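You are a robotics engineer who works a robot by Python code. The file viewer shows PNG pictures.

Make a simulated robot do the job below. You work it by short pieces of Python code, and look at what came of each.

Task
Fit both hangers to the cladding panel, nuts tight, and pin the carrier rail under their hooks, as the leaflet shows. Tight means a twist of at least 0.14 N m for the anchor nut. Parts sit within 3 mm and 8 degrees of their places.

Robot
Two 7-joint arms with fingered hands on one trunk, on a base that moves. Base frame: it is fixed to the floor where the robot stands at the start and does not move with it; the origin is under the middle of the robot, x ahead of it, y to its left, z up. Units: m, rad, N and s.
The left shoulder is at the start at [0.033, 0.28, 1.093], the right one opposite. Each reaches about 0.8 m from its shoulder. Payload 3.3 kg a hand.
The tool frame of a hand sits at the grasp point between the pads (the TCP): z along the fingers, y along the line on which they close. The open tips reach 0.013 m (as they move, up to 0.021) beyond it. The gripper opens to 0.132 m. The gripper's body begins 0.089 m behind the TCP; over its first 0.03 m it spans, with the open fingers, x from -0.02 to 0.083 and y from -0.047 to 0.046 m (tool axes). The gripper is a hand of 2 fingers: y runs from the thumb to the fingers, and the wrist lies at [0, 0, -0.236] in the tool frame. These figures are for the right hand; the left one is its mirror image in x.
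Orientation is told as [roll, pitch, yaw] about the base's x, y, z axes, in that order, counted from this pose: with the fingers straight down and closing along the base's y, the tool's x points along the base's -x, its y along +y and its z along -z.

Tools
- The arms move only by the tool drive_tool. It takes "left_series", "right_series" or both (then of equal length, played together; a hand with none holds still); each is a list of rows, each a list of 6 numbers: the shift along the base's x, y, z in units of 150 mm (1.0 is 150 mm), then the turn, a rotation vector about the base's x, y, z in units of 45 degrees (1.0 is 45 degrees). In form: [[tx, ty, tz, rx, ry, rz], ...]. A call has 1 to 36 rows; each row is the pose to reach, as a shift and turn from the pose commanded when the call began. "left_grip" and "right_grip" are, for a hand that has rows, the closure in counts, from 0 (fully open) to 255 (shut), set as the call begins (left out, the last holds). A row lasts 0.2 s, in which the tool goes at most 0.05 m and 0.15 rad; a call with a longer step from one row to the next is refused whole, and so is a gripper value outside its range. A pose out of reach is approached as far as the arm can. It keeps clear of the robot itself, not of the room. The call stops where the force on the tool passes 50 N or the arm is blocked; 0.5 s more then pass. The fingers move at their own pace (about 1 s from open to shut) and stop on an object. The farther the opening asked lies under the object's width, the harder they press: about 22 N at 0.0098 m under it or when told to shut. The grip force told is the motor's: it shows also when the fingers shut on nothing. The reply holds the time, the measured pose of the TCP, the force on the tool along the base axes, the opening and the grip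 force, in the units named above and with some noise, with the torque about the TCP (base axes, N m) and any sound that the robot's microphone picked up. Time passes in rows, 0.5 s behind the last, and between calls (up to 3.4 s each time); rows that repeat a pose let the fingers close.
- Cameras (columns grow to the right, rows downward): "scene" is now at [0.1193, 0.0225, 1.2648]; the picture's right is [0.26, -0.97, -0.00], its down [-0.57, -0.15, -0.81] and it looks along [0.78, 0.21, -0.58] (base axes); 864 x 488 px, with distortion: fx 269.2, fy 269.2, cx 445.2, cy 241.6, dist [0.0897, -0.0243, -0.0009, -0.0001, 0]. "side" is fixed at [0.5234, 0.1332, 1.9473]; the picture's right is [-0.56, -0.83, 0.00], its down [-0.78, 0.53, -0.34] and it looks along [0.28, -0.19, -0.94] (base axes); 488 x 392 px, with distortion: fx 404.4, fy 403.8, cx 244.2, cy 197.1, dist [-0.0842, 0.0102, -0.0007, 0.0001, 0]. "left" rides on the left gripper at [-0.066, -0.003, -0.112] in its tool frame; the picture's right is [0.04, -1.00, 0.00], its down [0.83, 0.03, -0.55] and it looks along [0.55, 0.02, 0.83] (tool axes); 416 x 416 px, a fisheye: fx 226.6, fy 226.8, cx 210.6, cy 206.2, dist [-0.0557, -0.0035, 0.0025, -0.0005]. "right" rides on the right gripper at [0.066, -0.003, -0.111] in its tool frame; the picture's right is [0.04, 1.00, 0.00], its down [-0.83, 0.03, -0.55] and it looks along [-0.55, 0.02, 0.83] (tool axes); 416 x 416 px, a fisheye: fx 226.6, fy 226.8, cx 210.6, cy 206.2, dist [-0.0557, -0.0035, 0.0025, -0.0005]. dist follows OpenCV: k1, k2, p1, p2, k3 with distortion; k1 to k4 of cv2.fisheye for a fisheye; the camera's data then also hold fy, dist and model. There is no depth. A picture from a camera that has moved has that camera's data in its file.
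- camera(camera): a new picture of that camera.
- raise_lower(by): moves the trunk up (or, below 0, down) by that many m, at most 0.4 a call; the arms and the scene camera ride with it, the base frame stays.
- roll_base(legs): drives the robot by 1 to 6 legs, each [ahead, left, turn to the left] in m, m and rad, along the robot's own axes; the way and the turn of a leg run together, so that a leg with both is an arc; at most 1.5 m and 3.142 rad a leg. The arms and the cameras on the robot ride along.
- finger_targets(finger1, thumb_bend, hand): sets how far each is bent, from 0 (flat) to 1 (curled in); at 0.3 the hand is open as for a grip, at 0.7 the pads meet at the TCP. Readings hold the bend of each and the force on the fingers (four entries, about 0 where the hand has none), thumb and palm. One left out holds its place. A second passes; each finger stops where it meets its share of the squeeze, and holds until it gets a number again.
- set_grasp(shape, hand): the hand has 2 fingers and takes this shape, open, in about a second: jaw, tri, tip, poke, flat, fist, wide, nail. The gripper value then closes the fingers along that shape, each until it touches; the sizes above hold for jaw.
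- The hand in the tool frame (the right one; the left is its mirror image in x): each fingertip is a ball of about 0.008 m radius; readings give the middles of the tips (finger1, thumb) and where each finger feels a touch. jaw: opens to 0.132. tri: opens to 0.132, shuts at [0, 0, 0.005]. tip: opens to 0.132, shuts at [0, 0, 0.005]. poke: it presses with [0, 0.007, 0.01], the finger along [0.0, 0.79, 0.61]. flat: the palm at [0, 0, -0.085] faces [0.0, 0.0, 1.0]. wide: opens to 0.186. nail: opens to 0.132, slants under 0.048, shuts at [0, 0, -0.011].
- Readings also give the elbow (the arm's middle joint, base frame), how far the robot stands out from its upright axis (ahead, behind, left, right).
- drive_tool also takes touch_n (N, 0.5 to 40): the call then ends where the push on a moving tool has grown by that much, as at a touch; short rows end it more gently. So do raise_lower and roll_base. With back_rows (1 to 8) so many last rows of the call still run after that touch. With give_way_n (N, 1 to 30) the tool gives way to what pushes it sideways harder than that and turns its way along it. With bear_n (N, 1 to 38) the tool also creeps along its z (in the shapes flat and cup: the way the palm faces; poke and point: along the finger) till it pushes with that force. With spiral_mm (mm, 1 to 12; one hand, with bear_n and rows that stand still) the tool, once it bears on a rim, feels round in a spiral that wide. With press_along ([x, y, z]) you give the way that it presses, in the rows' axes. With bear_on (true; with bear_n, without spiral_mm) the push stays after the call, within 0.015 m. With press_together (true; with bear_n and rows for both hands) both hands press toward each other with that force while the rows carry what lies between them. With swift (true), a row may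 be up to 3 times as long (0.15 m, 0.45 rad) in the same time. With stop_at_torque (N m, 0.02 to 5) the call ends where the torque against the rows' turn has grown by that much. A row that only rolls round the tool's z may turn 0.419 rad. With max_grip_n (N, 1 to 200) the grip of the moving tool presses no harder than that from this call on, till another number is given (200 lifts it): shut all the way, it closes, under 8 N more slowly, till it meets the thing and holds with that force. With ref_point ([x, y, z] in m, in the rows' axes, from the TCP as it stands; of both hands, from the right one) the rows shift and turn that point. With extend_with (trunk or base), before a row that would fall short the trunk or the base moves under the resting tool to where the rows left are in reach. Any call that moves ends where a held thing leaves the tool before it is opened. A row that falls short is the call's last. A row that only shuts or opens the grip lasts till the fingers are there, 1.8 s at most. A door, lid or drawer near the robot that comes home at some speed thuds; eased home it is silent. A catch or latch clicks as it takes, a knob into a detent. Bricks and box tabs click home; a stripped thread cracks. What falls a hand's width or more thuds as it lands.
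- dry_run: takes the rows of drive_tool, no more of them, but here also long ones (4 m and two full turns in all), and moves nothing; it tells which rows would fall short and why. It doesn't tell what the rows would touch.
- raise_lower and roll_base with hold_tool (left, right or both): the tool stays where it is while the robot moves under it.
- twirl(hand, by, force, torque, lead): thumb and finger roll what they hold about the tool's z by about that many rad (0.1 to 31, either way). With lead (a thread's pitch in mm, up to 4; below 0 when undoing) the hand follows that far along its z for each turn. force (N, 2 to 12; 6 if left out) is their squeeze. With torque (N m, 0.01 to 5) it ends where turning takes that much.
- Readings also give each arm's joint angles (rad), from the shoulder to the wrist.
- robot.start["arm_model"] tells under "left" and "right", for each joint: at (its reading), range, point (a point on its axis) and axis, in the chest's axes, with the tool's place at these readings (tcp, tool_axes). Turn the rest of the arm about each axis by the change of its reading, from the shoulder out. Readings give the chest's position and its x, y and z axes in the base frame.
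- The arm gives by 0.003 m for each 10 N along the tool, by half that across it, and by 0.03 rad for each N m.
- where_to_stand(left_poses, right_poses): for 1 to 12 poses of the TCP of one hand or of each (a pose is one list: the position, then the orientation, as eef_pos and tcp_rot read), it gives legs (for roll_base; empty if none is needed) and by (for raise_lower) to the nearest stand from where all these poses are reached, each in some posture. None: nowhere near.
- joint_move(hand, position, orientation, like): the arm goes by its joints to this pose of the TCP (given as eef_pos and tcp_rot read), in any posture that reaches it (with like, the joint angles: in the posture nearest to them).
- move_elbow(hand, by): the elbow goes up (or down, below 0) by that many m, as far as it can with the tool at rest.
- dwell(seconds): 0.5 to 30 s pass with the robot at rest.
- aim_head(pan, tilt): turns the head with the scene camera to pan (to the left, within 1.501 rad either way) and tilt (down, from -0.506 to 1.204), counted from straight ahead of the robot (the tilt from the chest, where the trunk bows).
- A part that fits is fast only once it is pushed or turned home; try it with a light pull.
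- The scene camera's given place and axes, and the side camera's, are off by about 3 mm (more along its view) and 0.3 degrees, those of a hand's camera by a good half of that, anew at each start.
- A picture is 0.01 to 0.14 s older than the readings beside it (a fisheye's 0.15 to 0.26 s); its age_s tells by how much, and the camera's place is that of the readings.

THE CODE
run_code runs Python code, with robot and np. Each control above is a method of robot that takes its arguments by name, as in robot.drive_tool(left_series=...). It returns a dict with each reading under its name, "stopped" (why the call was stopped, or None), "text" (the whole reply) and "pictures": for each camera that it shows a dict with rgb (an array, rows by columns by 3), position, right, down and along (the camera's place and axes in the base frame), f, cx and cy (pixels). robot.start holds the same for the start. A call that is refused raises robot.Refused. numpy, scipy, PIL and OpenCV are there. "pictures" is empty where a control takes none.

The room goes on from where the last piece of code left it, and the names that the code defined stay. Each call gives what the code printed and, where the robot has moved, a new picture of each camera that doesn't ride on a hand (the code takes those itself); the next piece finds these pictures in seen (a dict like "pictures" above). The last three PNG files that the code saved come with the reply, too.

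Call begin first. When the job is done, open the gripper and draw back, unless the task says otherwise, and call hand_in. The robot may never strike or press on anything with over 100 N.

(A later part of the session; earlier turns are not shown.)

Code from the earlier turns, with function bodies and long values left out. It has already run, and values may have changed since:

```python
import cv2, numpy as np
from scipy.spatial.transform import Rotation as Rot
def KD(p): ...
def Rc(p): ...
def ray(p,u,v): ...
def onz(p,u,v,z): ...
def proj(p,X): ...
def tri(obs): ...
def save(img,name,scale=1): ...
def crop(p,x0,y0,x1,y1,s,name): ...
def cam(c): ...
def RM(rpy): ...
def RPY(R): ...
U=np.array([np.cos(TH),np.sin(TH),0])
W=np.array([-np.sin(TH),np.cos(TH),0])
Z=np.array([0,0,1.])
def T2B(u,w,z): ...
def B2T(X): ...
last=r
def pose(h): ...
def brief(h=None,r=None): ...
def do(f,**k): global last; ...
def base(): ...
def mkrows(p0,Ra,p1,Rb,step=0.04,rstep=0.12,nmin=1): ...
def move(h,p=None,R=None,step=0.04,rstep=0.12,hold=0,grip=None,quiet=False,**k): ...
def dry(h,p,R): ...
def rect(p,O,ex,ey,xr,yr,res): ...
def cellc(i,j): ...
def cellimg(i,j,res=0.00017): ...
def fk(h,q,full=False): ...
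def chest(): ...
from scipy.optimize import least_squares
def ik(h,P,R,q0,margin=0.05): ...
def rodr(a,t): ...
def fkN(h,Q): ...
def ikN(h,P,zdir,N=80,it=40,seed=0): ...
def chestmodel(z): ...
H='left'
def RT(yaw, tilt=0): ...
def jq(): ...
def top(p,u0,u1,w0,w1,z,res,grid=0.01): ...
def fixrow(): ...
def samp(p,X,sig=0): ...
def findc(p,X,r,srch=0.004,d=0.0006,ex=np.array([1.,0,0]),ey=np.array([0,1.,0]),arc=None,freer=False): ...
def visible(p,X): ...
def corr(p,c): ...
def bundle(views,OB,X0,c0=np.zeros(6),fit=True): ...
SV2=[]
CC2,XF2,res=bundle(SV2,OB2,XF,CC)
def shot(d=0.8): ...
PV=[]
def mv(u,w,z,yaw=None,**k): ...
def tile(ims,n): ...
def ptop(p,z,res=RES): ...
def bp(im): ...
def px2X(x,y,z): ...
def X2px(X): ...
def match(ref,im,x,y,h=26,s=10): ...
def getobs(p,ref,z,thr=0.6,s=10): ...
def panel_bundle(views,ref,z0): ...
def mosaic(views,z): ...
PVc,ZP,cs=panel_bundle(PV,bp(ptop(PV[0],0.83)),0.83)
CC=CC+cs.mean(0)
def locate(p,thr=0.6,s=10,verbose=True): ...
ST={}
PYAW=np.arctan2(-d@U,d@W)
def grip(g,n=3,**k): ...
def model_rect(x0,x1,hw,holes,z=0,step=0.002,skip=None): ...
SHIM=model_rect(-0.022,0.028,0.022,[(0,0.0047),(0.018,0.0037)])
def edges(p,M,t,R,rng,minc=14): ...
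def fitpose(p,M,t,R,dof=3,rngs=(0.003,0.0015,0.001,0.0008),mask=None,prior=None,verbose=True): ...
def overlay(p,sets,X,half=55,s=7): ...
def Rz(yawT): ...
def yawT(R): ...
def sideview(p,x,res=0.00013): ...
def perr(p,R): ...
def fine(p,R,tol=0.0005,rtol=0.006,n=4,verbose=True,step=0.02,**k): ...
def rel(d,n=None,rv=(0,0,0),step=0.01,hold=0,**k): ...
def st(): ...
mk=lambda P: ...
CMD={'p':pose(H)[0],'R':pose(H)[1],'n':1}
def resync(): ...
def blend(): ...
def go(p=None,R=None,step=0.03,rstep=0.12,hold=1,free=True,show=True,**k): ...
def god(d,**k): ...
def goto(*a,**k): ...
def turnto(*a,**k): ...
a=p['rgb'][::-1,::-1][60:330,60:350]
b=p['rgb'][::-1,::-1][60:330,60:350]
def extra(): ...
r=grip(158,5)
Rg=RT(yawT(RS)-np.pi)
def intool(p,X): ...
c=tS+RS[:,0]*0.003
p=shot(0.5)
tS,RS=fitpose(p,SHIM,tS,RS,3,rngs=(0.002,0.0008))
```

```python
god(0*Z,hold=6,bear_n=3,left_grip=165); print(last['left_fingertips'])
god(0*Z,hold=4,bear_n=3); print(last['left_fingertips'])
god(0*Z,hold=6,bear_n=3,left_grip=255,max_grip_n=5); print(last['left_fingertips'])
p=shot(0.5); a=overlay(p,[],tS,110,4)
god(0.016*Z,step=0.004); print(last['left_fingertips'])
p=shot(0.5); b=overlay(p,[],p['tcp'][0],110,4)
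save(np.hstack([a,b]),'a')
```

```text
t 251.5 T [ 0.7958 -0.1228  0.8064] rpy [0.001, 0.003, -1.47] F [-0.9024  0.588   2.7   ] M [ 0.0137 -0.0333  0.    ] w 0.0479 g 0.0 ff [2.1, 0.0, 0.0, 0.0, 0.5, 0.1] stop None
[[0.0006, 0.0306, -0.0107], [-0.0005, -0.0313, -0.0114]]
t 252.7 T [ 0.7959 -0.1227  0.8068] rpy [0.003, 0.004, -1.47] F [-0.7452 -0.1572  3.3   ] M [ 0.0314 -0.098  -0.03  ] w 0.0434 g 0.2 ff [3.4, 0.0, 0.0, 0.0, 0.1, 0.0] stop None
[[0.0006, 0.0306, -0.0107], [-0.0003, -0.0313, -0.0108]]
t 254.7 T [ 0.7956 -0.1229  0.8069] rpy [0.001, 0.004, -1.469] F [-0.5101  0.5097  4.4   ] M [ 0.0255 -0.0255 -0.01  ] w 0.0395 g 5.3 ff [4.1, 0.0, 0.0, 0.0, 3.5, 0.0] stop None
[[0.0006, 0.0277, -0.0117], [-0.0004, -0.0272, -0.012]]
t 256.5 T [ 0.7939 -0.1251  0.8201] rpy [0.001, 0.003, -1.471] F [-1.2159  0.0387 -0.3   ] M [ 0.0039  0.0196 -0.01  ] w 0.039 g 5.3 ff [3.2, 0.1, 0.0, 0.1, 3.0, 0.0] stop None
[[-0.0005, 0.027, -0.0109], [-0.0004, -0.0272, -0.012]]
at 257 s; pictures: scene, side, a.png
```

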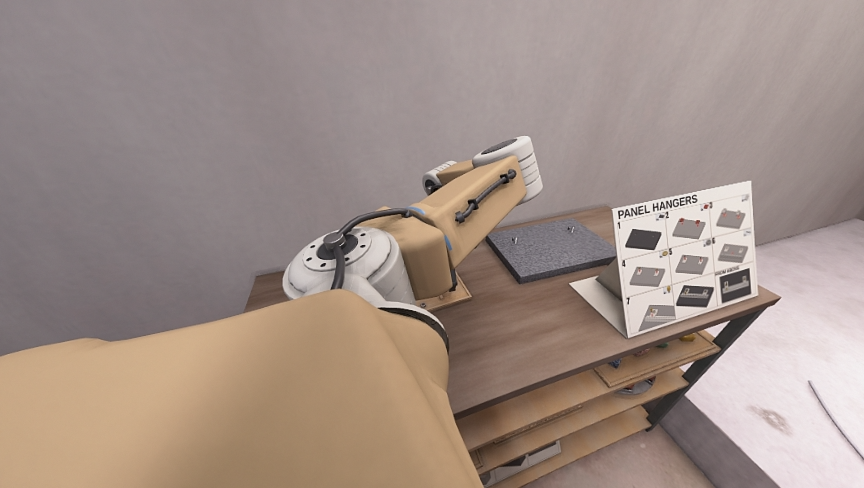

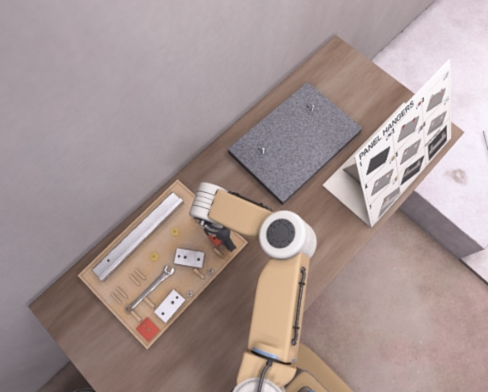

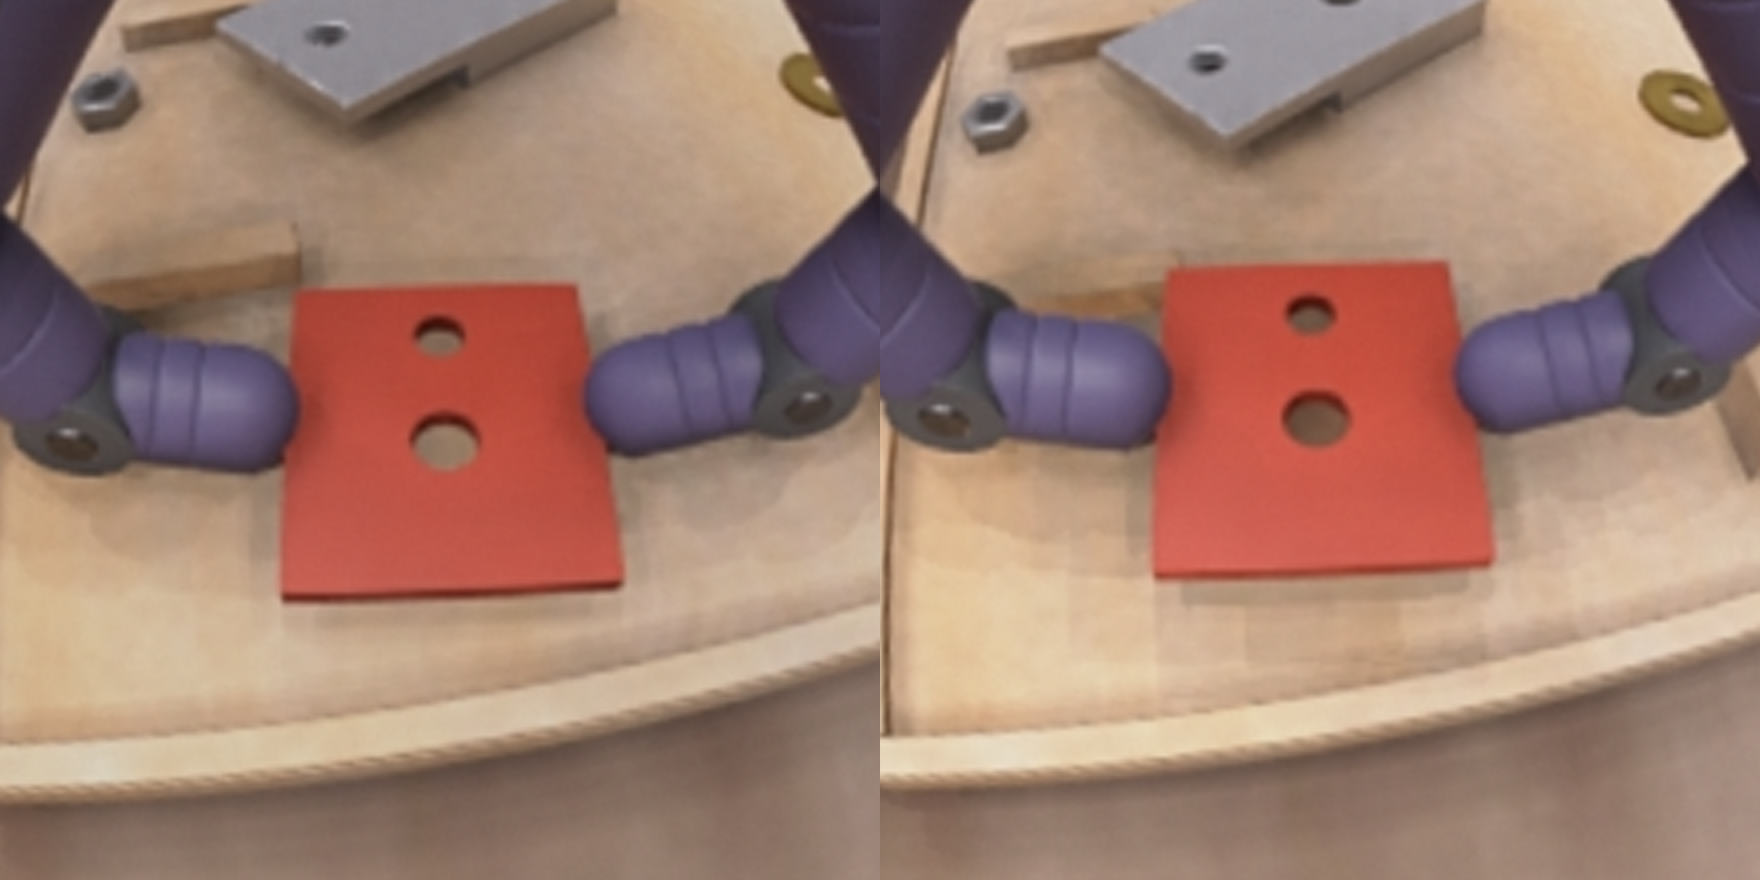

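```python
mkS=lambda P:~((np.abs(P[:,1])>0.02)&(P[:,0]>-0.008)&(P[:,0]<0.022))
def inhand(p,M,t_tool,R_tool,mask,rngs=(0.002,0.001,0.0008),dof=6,verbose=False):
    P,Rt=p['tcp']; t,R=fitpose(p,M,P+Rt@t_tool,Rt@R_tool,dof,rngs=rngs,mask=mask,verbose=verbose)
    return Rt.T@(t-P),Rt.T@R,t,R
RPT=np.diag([1.,-1,-1])  # part axes in tool frame for camera-on-near-side hold
tt,Rtl,t,R=inhand(p,SHIM,np.array([-0.002,0,-0.0065]),RPT,mkS,(0.003,0.0015,0.0008),verbose=True); print(tt*1e3,Rot.from_matrix(RPT.T@Rtl).as_rotvec())
god(0.05*Z,step=0.01)
turnto(np.pi+PYAW,0.86,-0.08,0.91)
goto(0.165,-0.44,-np.pi/2)
p=shot(); st()
tt,Rtl,t,R=inhand(p,SHIM,tt,Rtl,mkS,verbose=True); print(tt*1e3,Rot.from_matrix(RPT.T@Rtl).as_rotvec())
save(overlay(p,[(SHIM[0]@R.T+t,(0,255,0))],t,110,5),'a'); jq()
```

```text
fit n 96 med px 0.12 T [ 0.7937 -0.1259  0.8262] rpy_T [0.0037 0.0006 1.4781]
[-0.8646 -0.2428 -6.3289] [0.0047 0.0036 0.0045]
t 258.7 T [ 0.7953 -0.1242  0.8701] rpy [0.001, 0.003, -1.471] F [0.549  0.1963 0.2   ] M [0.0216 0.0059 0.    ] w 0.039 g 5.3 ff [3.2, 0.0, 0.1, 0.0, 3.0, 0.0] stop None
at [ 0.8598 -0.0793  0.9089] yaw 3.112 q [2.684, 0.822, 2.119, 1.518, 0.082, 0.705, 1.969] None
base T [ 0.1643 -0.4314] -1.562 None
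t 272.2 T [ 0.8637 -0.6158  0.9093] rpy [-0.006, -0.006, -2.961] F [-0.7648 -0.2553  0.5   ] M [-0.0235 -0.0157 -0.02  ] w 0.0374 g 4.8 ff [4.4, 0.1, 0.0, 0.0, 4.3, 0.0] stop None
fit n 96 med px 0.13 T [ 0.8602 -0.6143  0.9148] rpy_T [ 0.0143  0.006  -0.0153]
[-3.5166 -1.4125 -5.5104] [0.0083 0.     0.0011]
q [2.683, 0.822, 2.119, 1.517, 0.084, 0.703, 1.967] elbowT [ 0.6767 -0.5497  1.3316] chestz 1.1826
at 272 s; pictures: scene, side, a.png
```

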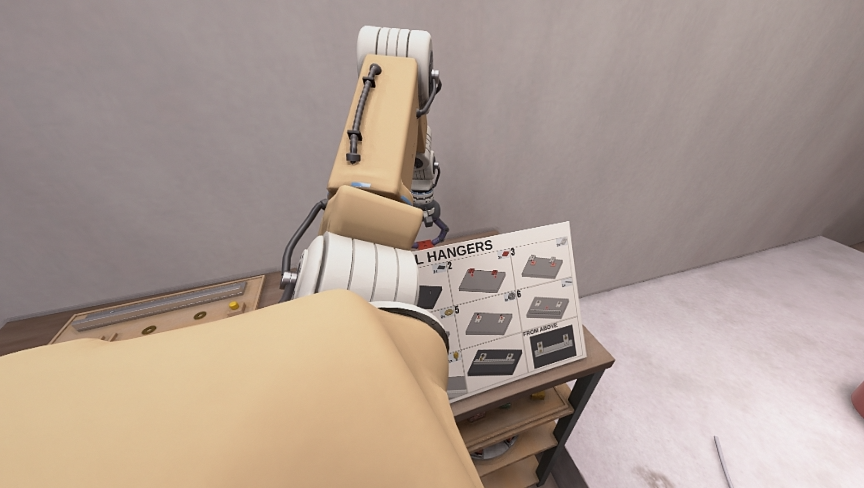

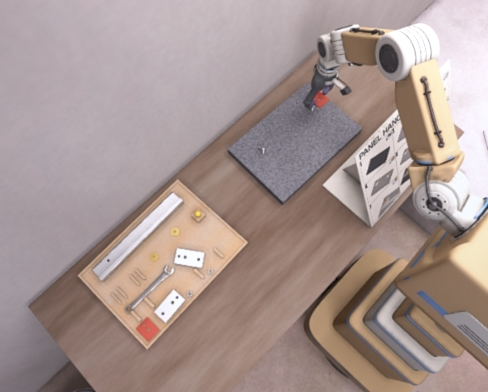

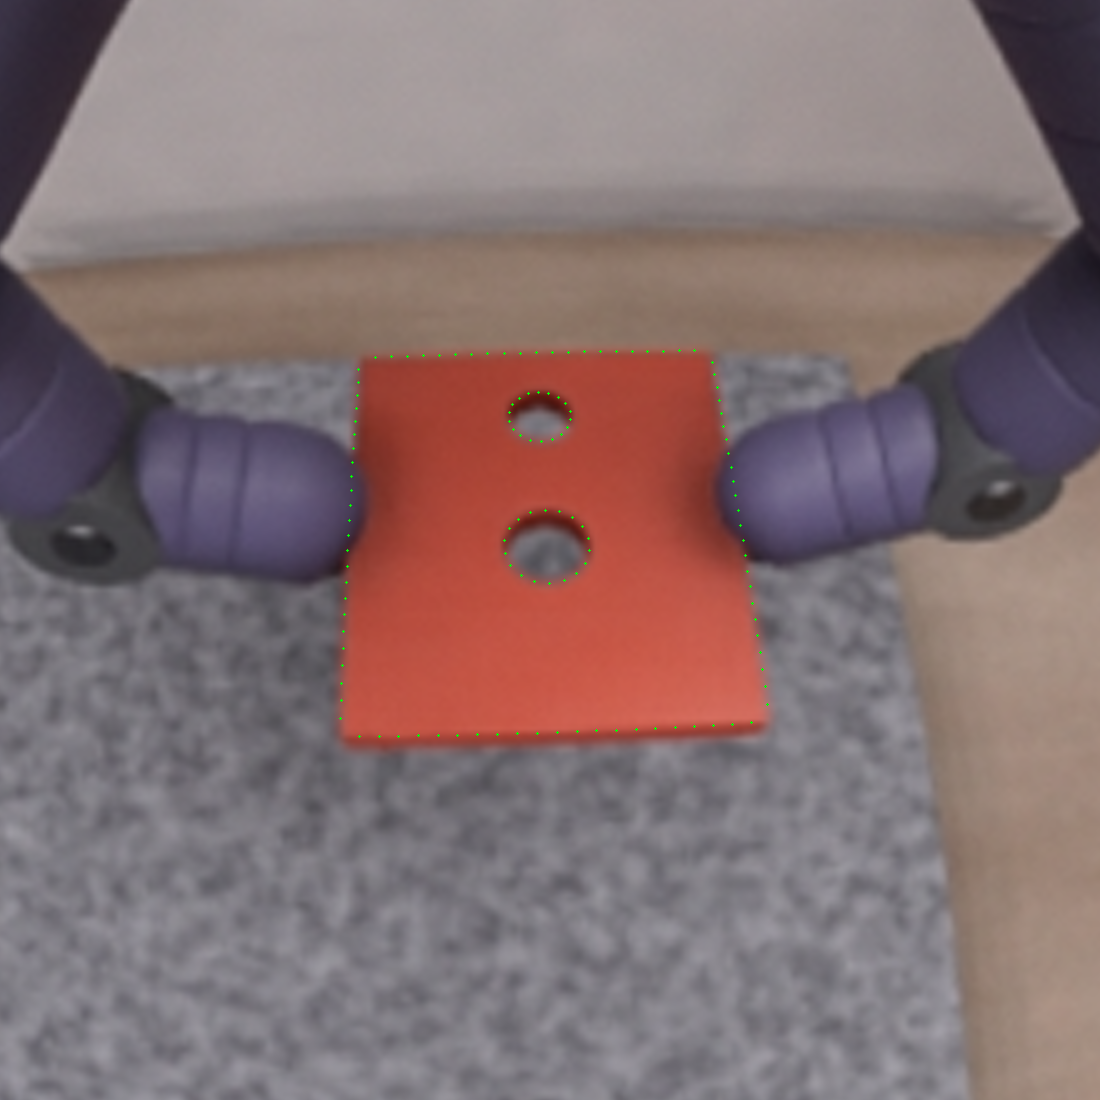

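```python
HELD={'M':SHIM,'t':tt,'R':Rtl,'mask':mkS}
def see(d=0.6,rngs=(0.002,0.001,0.0008),dof=6,img=None,verbose=True):
    p=shot(d); P,Rt=p['tcp']
    q=locate(p,verbose=False)
    tt,Rtl,_,_=inhand(p,HELD['M'],HELD['t'],HELD['R'],HELD['mask'],rngs,dof)
    HELD.update(t=tt,R=Rtl)
    # map from reported frame into the registered frame
    A=Rc(q).T@Rc(p); b=np.array(q['position'])-A@np.array(p['position'])
    t=A@(P+Rt@tt)+b; R=A@Rt@Rtl
    q['tcp']=(A@P+b,A@Rt); q['t']=t; q['R']=R; q['raw']=p
    if verbose: print('part T',B2T(t),'rpy',np.round(Rot.from_matrix(Rz(PYAW).T@R).as_euler('xyz'),3),'in tool',np.round(tt*1e3,1),'reg shift',np.round(B2T(q['tcp'][0]-P)*1e3,1),'Fz',last['left_wrist_force'][2])
    if img: save(overlay(q,[(HELD['M'][0]@R.T+t,(0,255,0))],t,70,7),img)
    return q
def align(q,target,Rgoal=None,step=0.004,**k):
    # move so that the part origin comes to target (registered frame), part axes to Rgoal
    dR=np.eye(3) if Rgoal is None else Rgoal@q['R'].T
    P,Rt=q['raw']['tcp']
    Pn=P+(target-q['t'])+(np.eye(3)-dR)@(q['t']-q['tcp'][0])
    return Pn,dR@Rt
RP=Rz(PYAW)
S=ST['sR']
q=see()
Pn,Rn=align(q,S+0.008*Z,RP); go(Pn,Rn,step=0.01)
q=see(img='a'); print('err',B2T(q['t']-S)*1e3)
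```

```text
part T [ 0.8613 -0.6155  0.915 ] rpy [0.016 0.003 0.017] in tool [-3.5 -1.4 -5.5] reg shift [ 1.1 -1.1  0.1] Fz -0.4
t 274.3 T [ 0.878  -0.6191  0.8573] rpy [0.011, 0.0, -2.976] F [ 0.2553 -0.7648 -0.6   ] M [0. 0. 0.] w 0.0374 g 5.3 ff [4.5, 0.1, 0.1, 0.0, 4.3, 0.1] stop None
part T [ 0.8764 -0.6199  0.8637] rpy [-0.004 -0.002 -0.001] in tool [-1.3  0.8 -6.9] reg shift [-0.5 -0.2 -0.8] Fz -0.5
err [-0.171  -0.565   7.3381]
at 275 s; pictures: scene, side, a.png
```

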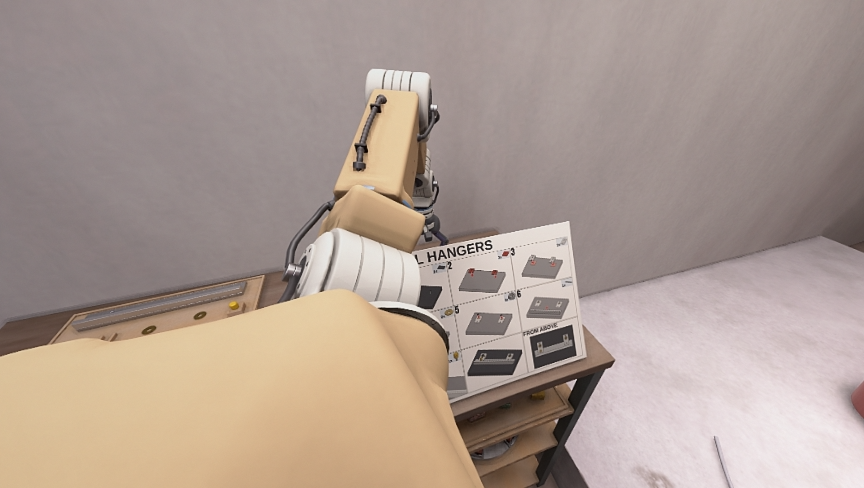

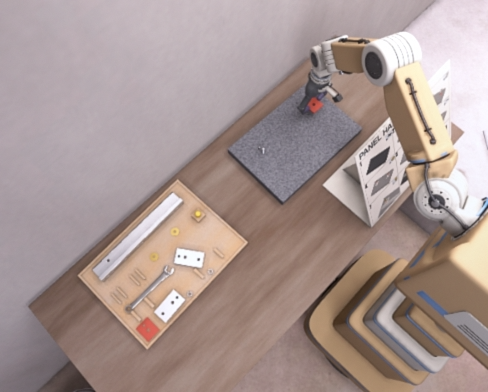

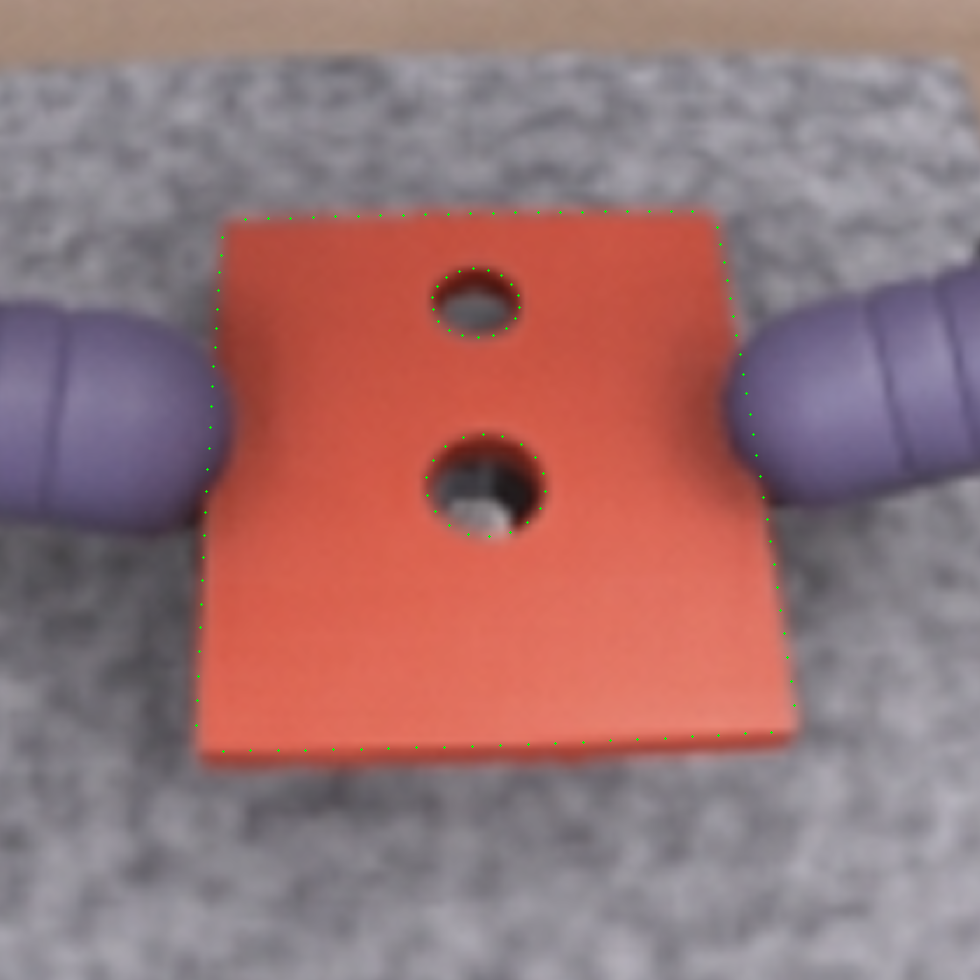

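```python
def stepdown(S,h,gain=0.6,img=None,**k):
    # h: wanted height of part origin over S
    global q
    e=S+h*Z-q['t']; d=np.r_[e[:2]*gain,0]; d[2]=(q['raw']['tcp'][0][2]+e[2])-CMD['p'][2]
    r=god(d,step=0.0015,hold=1,show=False,**k)
    q=see(0.5,img=img,verbose=False)
    print('err',np.round(B2T(q['t']-S)*1e3,1),'rpy',np.round(Rot.from_matrix(RP.T@q['R']).as_euler('xyz'),3),'in tool',np.round(HELD['t']*1e3,1),'F',np.round(B2T(last['left_wrist_force']),1),'ff',last['left_finger forces'][0],last['left_finger forces'][4],r['stopped'] and r['stopped'][:70])
    return r
stepdown(S,0.0048)
stepdown(S,0.0015,img='a')
```

```text
err [ 0.8 -0.7  5.2] rpy [-0.003 -0.002 -0.001] in tool [-1.8  1.1 -6.3] F [-0.  -0.2  0.5] ff 4.4 4.4 None
err [-0.2  0.3  1.9] rpy [ 0.001 -0.007 -0.   ] in tool [-2.  -0.2 -5.9] F [-0.2  0.2 -0.3] ff 4.4 4.3 None
at 278 s; pictures: scene, side, a.png
```

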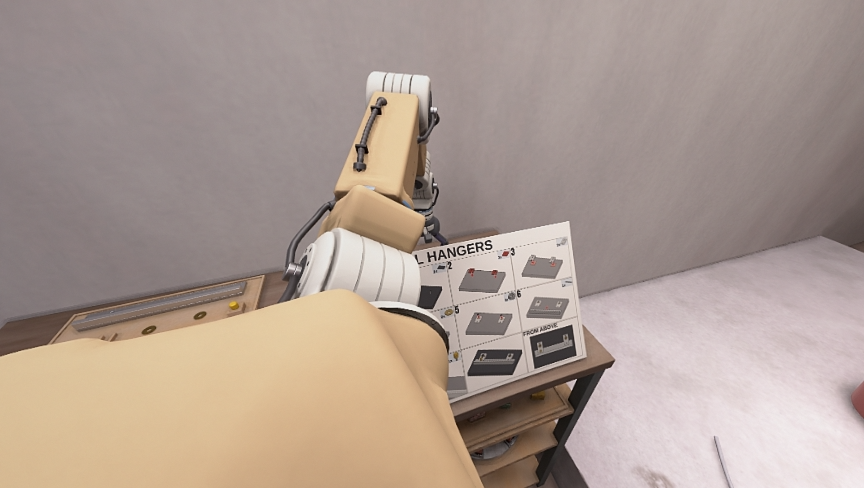

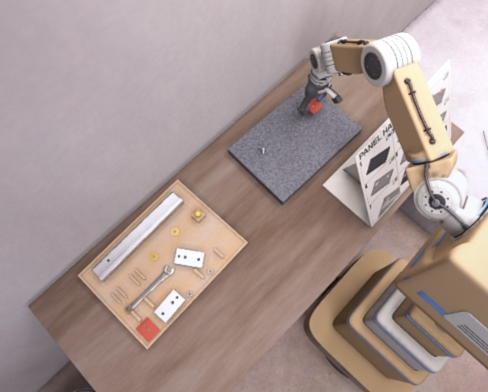

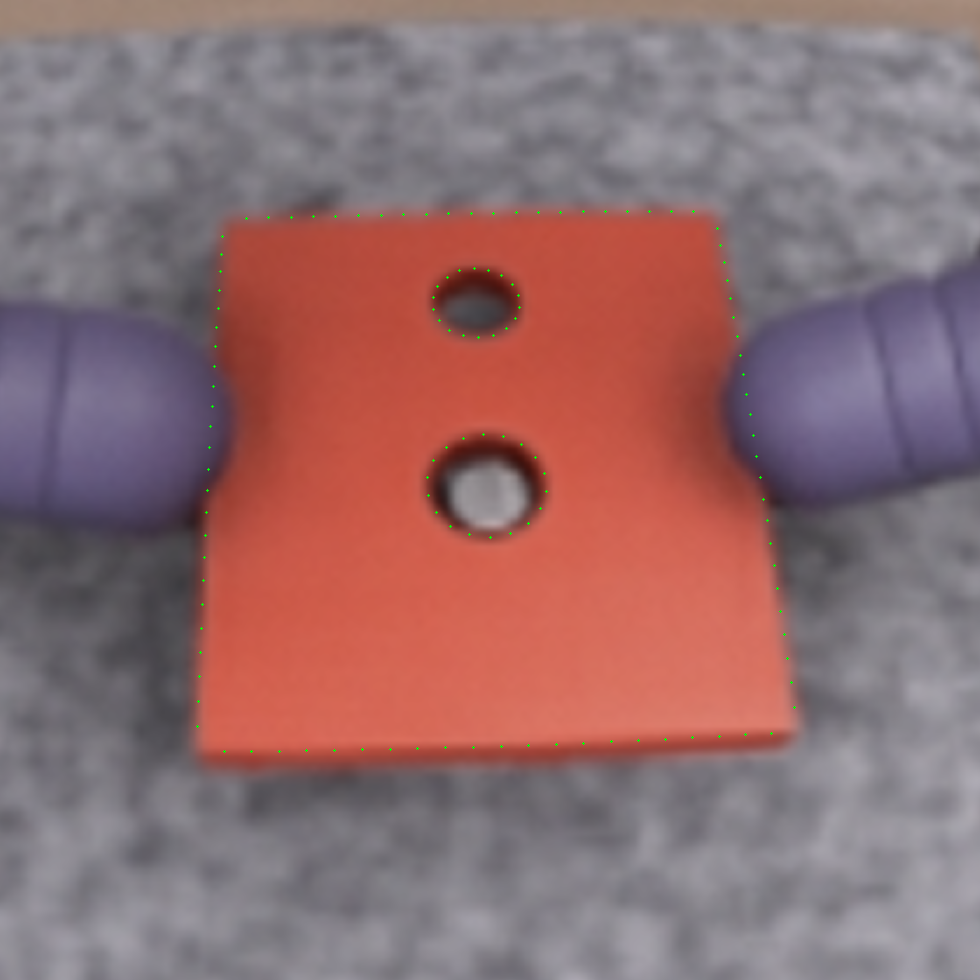

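```python
for p_ in PV[:6]+[q['raw']]:
    P,Rt=p_['tcp']; print(np.round(Rt.T@(p_['position']-P)*1e3,2),np.round(Rt.T@p_['along'],4))
HELD['mask']=lambda P:mkS(P)&(np.hypot(P[:,0]-0.009,P[:,1])>0.016)
for h in (-0.002,-0.006,-0.0095):
    stepdown(S,h,img='a',touch_n=3); print(proj(q,q['t']))
```

```text
[ -66.3    -3.58 -112.69] [0.5521 0.0234 0.8334]
[ -65.68   -3.86 -112.31] [0.5532 0.02   0.8329]
[ -64.56   -3.24 -112.33] [0.5539 0.0196 0.8323]
[ -65.78   -3.19 -111.21] [0.5528 0.0215 0.833 ]
[ -65.38   -2.46 -112.81] [0.5517 0.0199 0.8338]
[ -66.18   -1.41 -110.14] [0.5532 0.0202 0.8328]
[ -66.53   -5.16 -112.3 ] [0.5544 0.023  0.8319]
err [ 0.3 -0.4 -0.3] rpy [ 0.007 -0.005 -0.   ] in tool [-2.   2.  -6.9] F [-0.3  0.6 -0.8] ff 4.3 4.3 None
[[206.3262 196.7521]]
err [-0.  -0.4 -6. ] rpy [ 0.003 -0.002  0.001] in tool [-2.3  1.8 -6.9] F [-0.6 -0.3  0.7] ff 4.4 4.5 None
[[206.462  196.7371]]
err [ 0.3  0.1 -8.6] rpy [-0.001 -0.003 -0.001] in tool [-2.6 -0.3 -7.6] F [0.2 0.3 0.2] ff 4.3 4.5 None
[[206.3992 196.7343]]
at 283 s; pictures: scene, side, a.png
```

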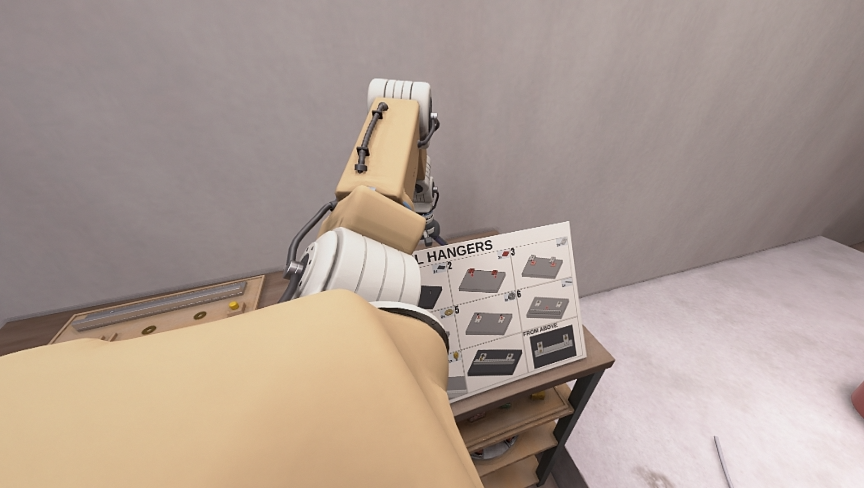

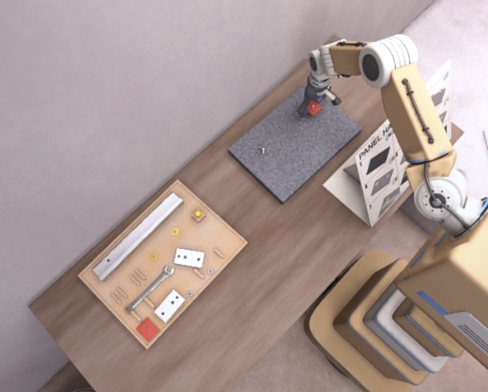

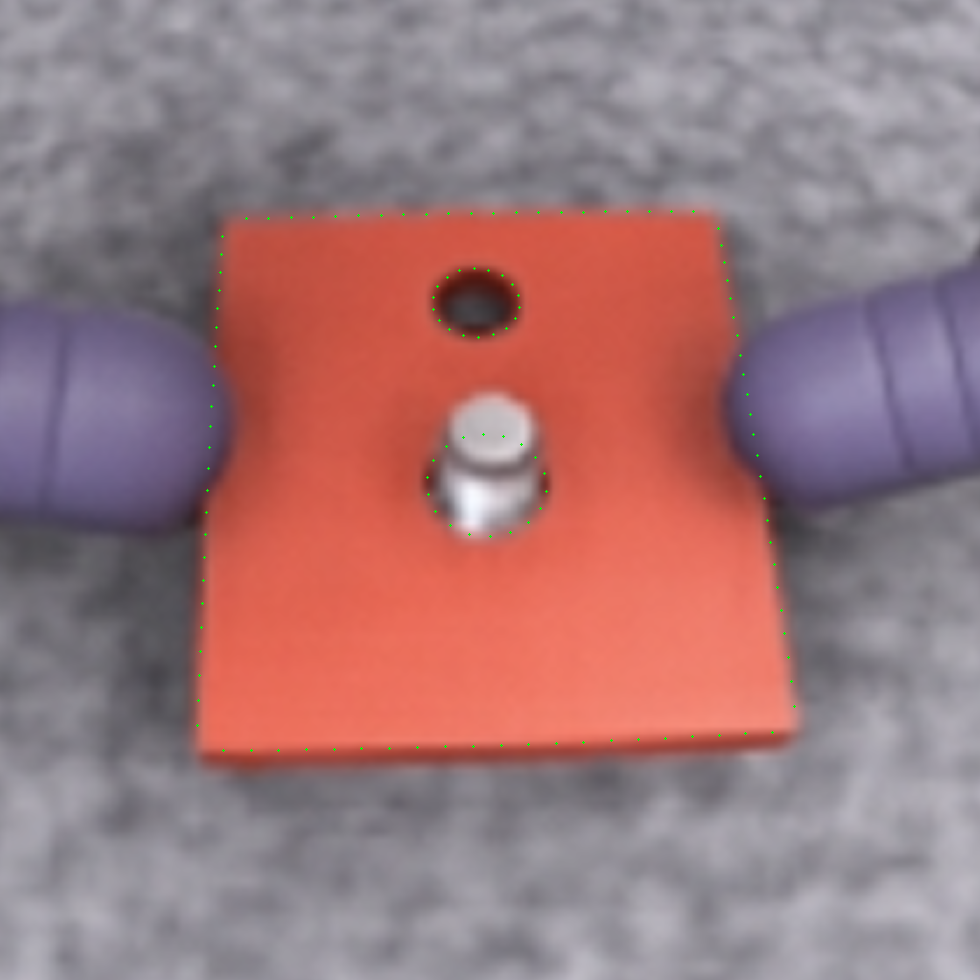

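```python
dC=CC-CC2
allp=[corr(p_,CC) for p_ in SV2]+[corr(p_,dC) for p_ in PV]
CT=np.mean([p_['tcp'][1].T@(p_['position']-p_['tcp'][0]) for p_ in allp],0)
CR=Rot.from_matrix([p_['tcp'][1].T@Rc(p_).T for p_ in allp]).mean().as_matrix()
print(CT*1e3,np.std([p_['tcp'][1].T@(p_['position']-p_['tcp'][0]) for p_ in allp],0)*1e3)
def shot(d=0.6):
    do('dwell',seconds=d); p=corr(cam(H),CC); Rt=Rc(p).T@CR.T; p['tcp']=(p['position']-Rt@CT,Rt); p['tips']=last['left_fingertips']; return p
def blend():
    if np.linalg.norm(pose(H)[0]-CMD['p'])>0.006: resync()
def stepdown(S,h,gain=0.7,img=None,rot=None,**k):
    global q
    e=S+h*Z-q['t']; d=np.r_[e[:2]*gain,e[2]]
    R=None if rot is None else Rot.from_rotvec(0.7*Rot.from_matrix(rot@q['R'].T).as_rotvec()).as_matrix()@CMD['R']
    r=god(d,R=R,step=0.0015,hold=1,show=False,**k)
    q=see(0.5,img=img,verbose=False)
    print('err',np.round(B2T(q['t']-S)*1e3,1),'rpy',np.round(Rot.from_matrix(RP.T@q['R']).as_euler('xyz'),3),'in tool',np.round(HELD['t']*1e3,1),'F',np.round(B2T(last['left_wrist_force']),1),'ff',last['left_finger forces'][0],last['left_finger forces'][4],r['stopped'] and r['stopped'][:70])
    return r
q=see()
for h in (-0.012,-0.016,-0.0205):
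    r=stepdown(S,h,img='a',touch_n=3)
    if r['stopped']: break
```

```text
[ -66.7911   -3.9809 -112.4336] [0.9025 0.6663 0.9657]
part T [ 0.8769 -0.6193  0.8478] rpy [ 0.001 -0.003 -0.   ] in tool [-2.3  1.  -6.1] reg shift [ 1.1 -0.6 -0.4] Fz 0.1
err [  0.2   0.3 -12.4] rpy [ 0.004 -0.005 -0.001] in tool [-2.2  1.  -6. ] F [ 0.4 -0.7 -0.2] ff 4.5 4.4 None
err [ -0.1   0.5 -15.9] rpy [ 0.004 -0.004 -0.001] in tool [-2.2  1.  -6.1] F [-0.8 -0.3 -0.1] ff 3.7 3.9 None
err [ -0.3  -0.8 -20.8] rpy [ 0.024 -0.019  0.002] in tool [-2.2  1.2 -5.9] F [0.9 1.4 0.2] ff 3.4 5.0 None
at 288 s; pictures: scene, side, a.png
```

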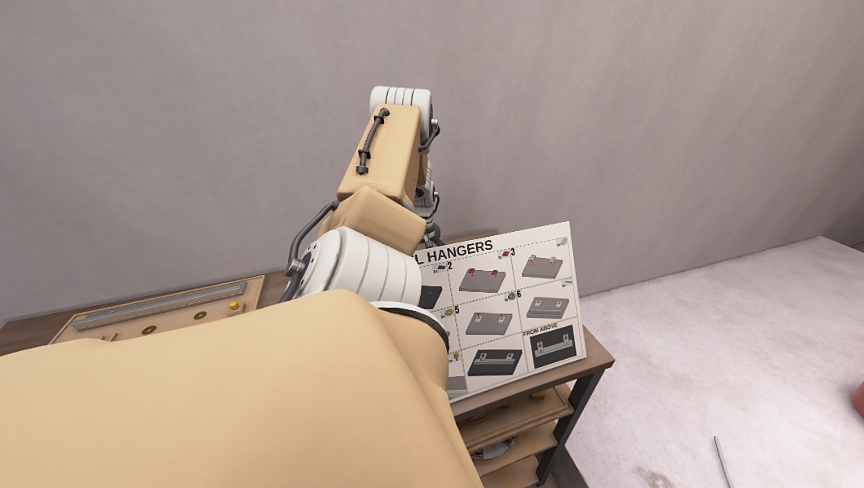

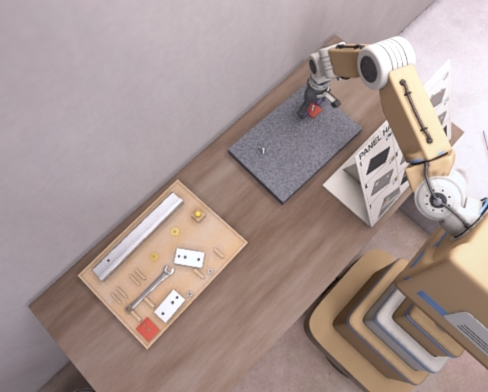

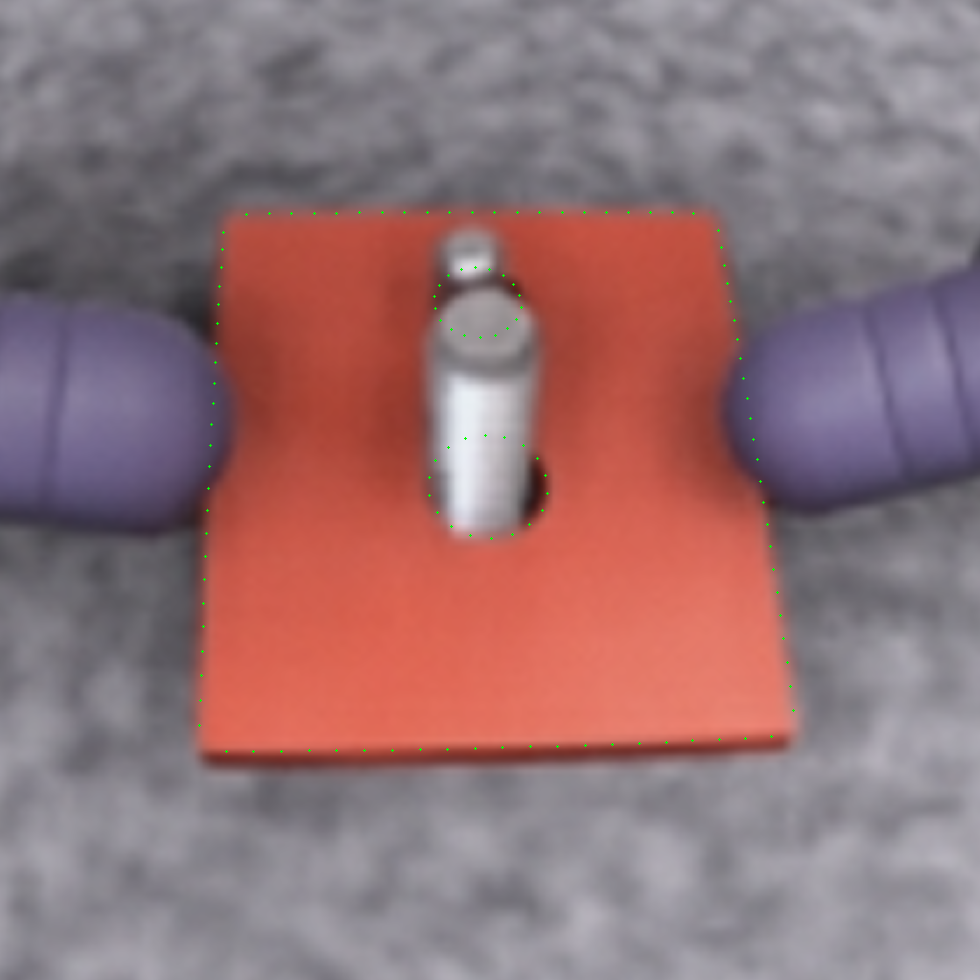

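```python
god(0.0005*W,hold=4,left_grip=161)
god(0.04*Z,step=0.005)
q=locate(shot())
mk2=lambda P:(np.hypot(P[:,0]-0.009,P[:,1])>0.016)&~((P[:,0]>0.02)&(np.abs(P[:,1])<0.008))
t,R=fitpose(q,SHIM,np.r_[S[:2],ZP+0.003],RP,6,mask=mk2); print(B2T(t-S),t[2]-ZP)
save(overlay(q,[(SHIM[0]@R.T+t,(0,255,0))],t,70,7),'a')
```

```text
t 290.0 T [ 0.8775 -0.6183  0.83  ] rpy [0.015, -0.001, -2.979] F [-0.2355  0.3529 -0.2   ] M [-0.0039  0.0314  0.02  ] w 0.0491 g 0.1 ff [0.0, 0.0, 0.0, 0.0, 0.0, 0.0] stop None
t 292.1 T [ 0.8781 -0.6186  0.8713] rpy [0.015, -0.001, -2.979] F [ 0.4314  0.1178 -0.9   ] M [-0.0275  0.0157 -0.01  ] w 0.0491 g 0.1 ff [0.1, 0.0, 0.0, 0.0, 0.0, 0.0] stop None
loc n 53 med px 0.03 corr [-0.   0.6 -0.1  2.7  1.8 -0.4]
fit n 82 med px 0.13 T [ 0.8761 -0.6202  0.8346] rpy_T [ 0.0081  0.0107 -0.0171]
[-0.0004 -0.0008 -0.0217] 0.00356856861517596
at 293 s; pictures: scene, side, a.png
```

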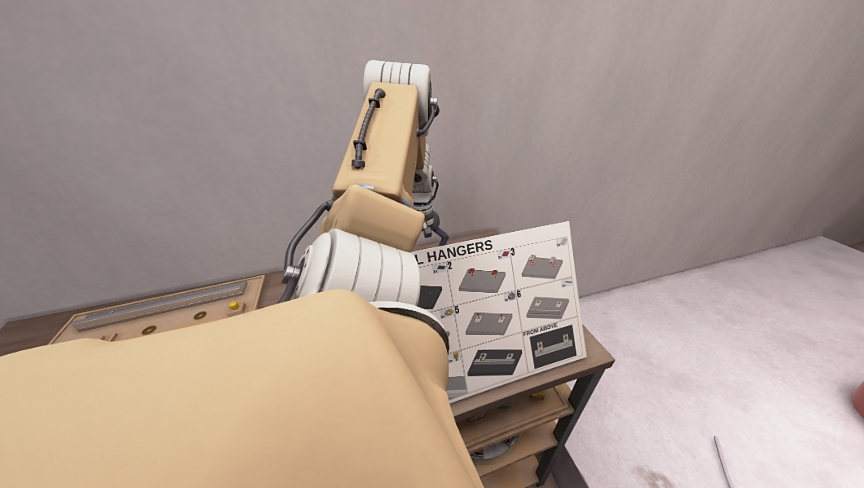

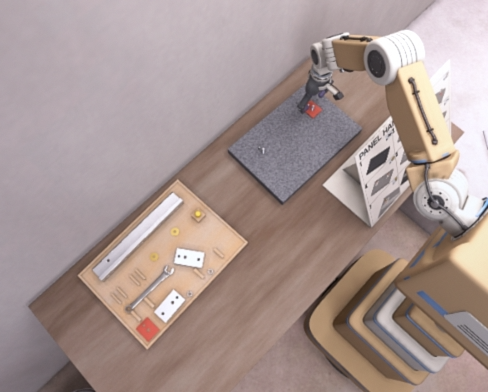

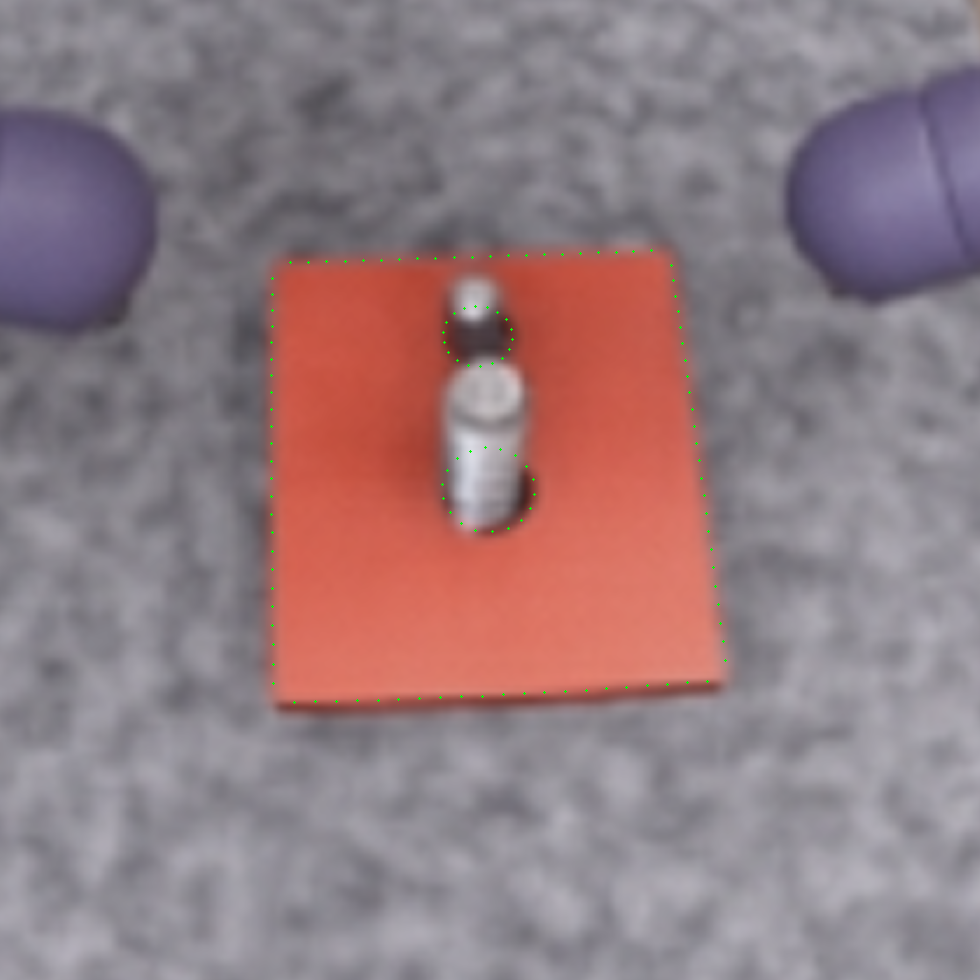

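```python
go(T2B(0.85,-0.60,0.92),RT(np.pi),show=False)
do('set_grasp',shape='jaw',hand=H)
goto(0.165,0.33,-np.pi/2)
turnto(1.666,0.75,0.10,0.87)
r=grip(130,4,max_grip_n=200); print(r['left_width'],r['left_fingertips'])
p=shot()
HANG=model_rect(-0.051,0.028,0.022,[(0,0.0046),(0.018,0.0037),(-0.039,0.0042)])
t,R=fitpose(p,HANG,T2B(0.7487,0.097,0.8218),Rz(-1.475),3)
t4,R4=fitpose(p,HANG,t,R,4); t6,R6=fitpose(p,HANG,t,R,6)
def resid(p,M,t,R):
    idx,uv=edges(p,M,t,R,0.0015); X=np.array([onz(p,u,v,t[2]) for u,v in uv]); L=(X-t)@R; P=M[0][idx]; N=M[1][idx]
    return L,P,N
L,P_,N_=resid(p,HANG,t,R)
for nm,k,ax in [('x0',(N_[:,0]==-1)&(P_[:,0]<-0.05),0),('x1',(N_[:,0]==1)&(P_[:,0]>0.027),0),('y+',P_[:,1]>0.0219,1),('y-',P_[:,1]<-0.0219,1)]: print(nm,np.median(L[k,ax]))
for hx in (0,0.018,-0.039):
    k=np.hypot(P_[:,0]-hx,P_[:,1])<0.005; s=least_squares(lambda v:np.hypot(L[k,0]*1e3-v[0],L[k,1]*1e3-v[1])-v[2],[hx*1e3,0,4],loss='cauchy',f_scale=0.2); print(hx,s.x)
save(overlay(p,[(HANG[0]@R.T+t,(0,255,0))],t,130,4),'a')
```

```text
base T [0.174  0.3075] -1.576 None
at [0.749  0.1001 0.8691] yaw 1.665 q [2.375, 0.525, 2.145, 1.991, 0.443, 0.276, 0.773] None
0.0648 [[-0.0009, 0.0403, 0.0041], [-0.0002, -0.0408, 0.0053]]
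fit n 172 med px 0.30 T [0.7489 0.0958 0.8218] rpy_T [ 0.      0.     -1.4818]
fit n 172 med px 0.34 T [0.7489 0.0963 0.8232] rpy_T [ 0.      0.     -1.4802]
fit n 172 med px 0.29 T [0.749  0.0967 0.8233] rpy_T [-0.049  -0.0275 -1.4821]
x0 -0.05196045458408169
x1 0.02836731591726246
y+ 0.022072591251186068
y- -0.022135485986952957
0 [ 0.283  -0.0649  4.5209]
0.018 [18.3828  0.0452  3.6471]
-0.039 [-39.0583   0.0022   4.1756]
at 305 s; pictures: scene, side, a.png
```

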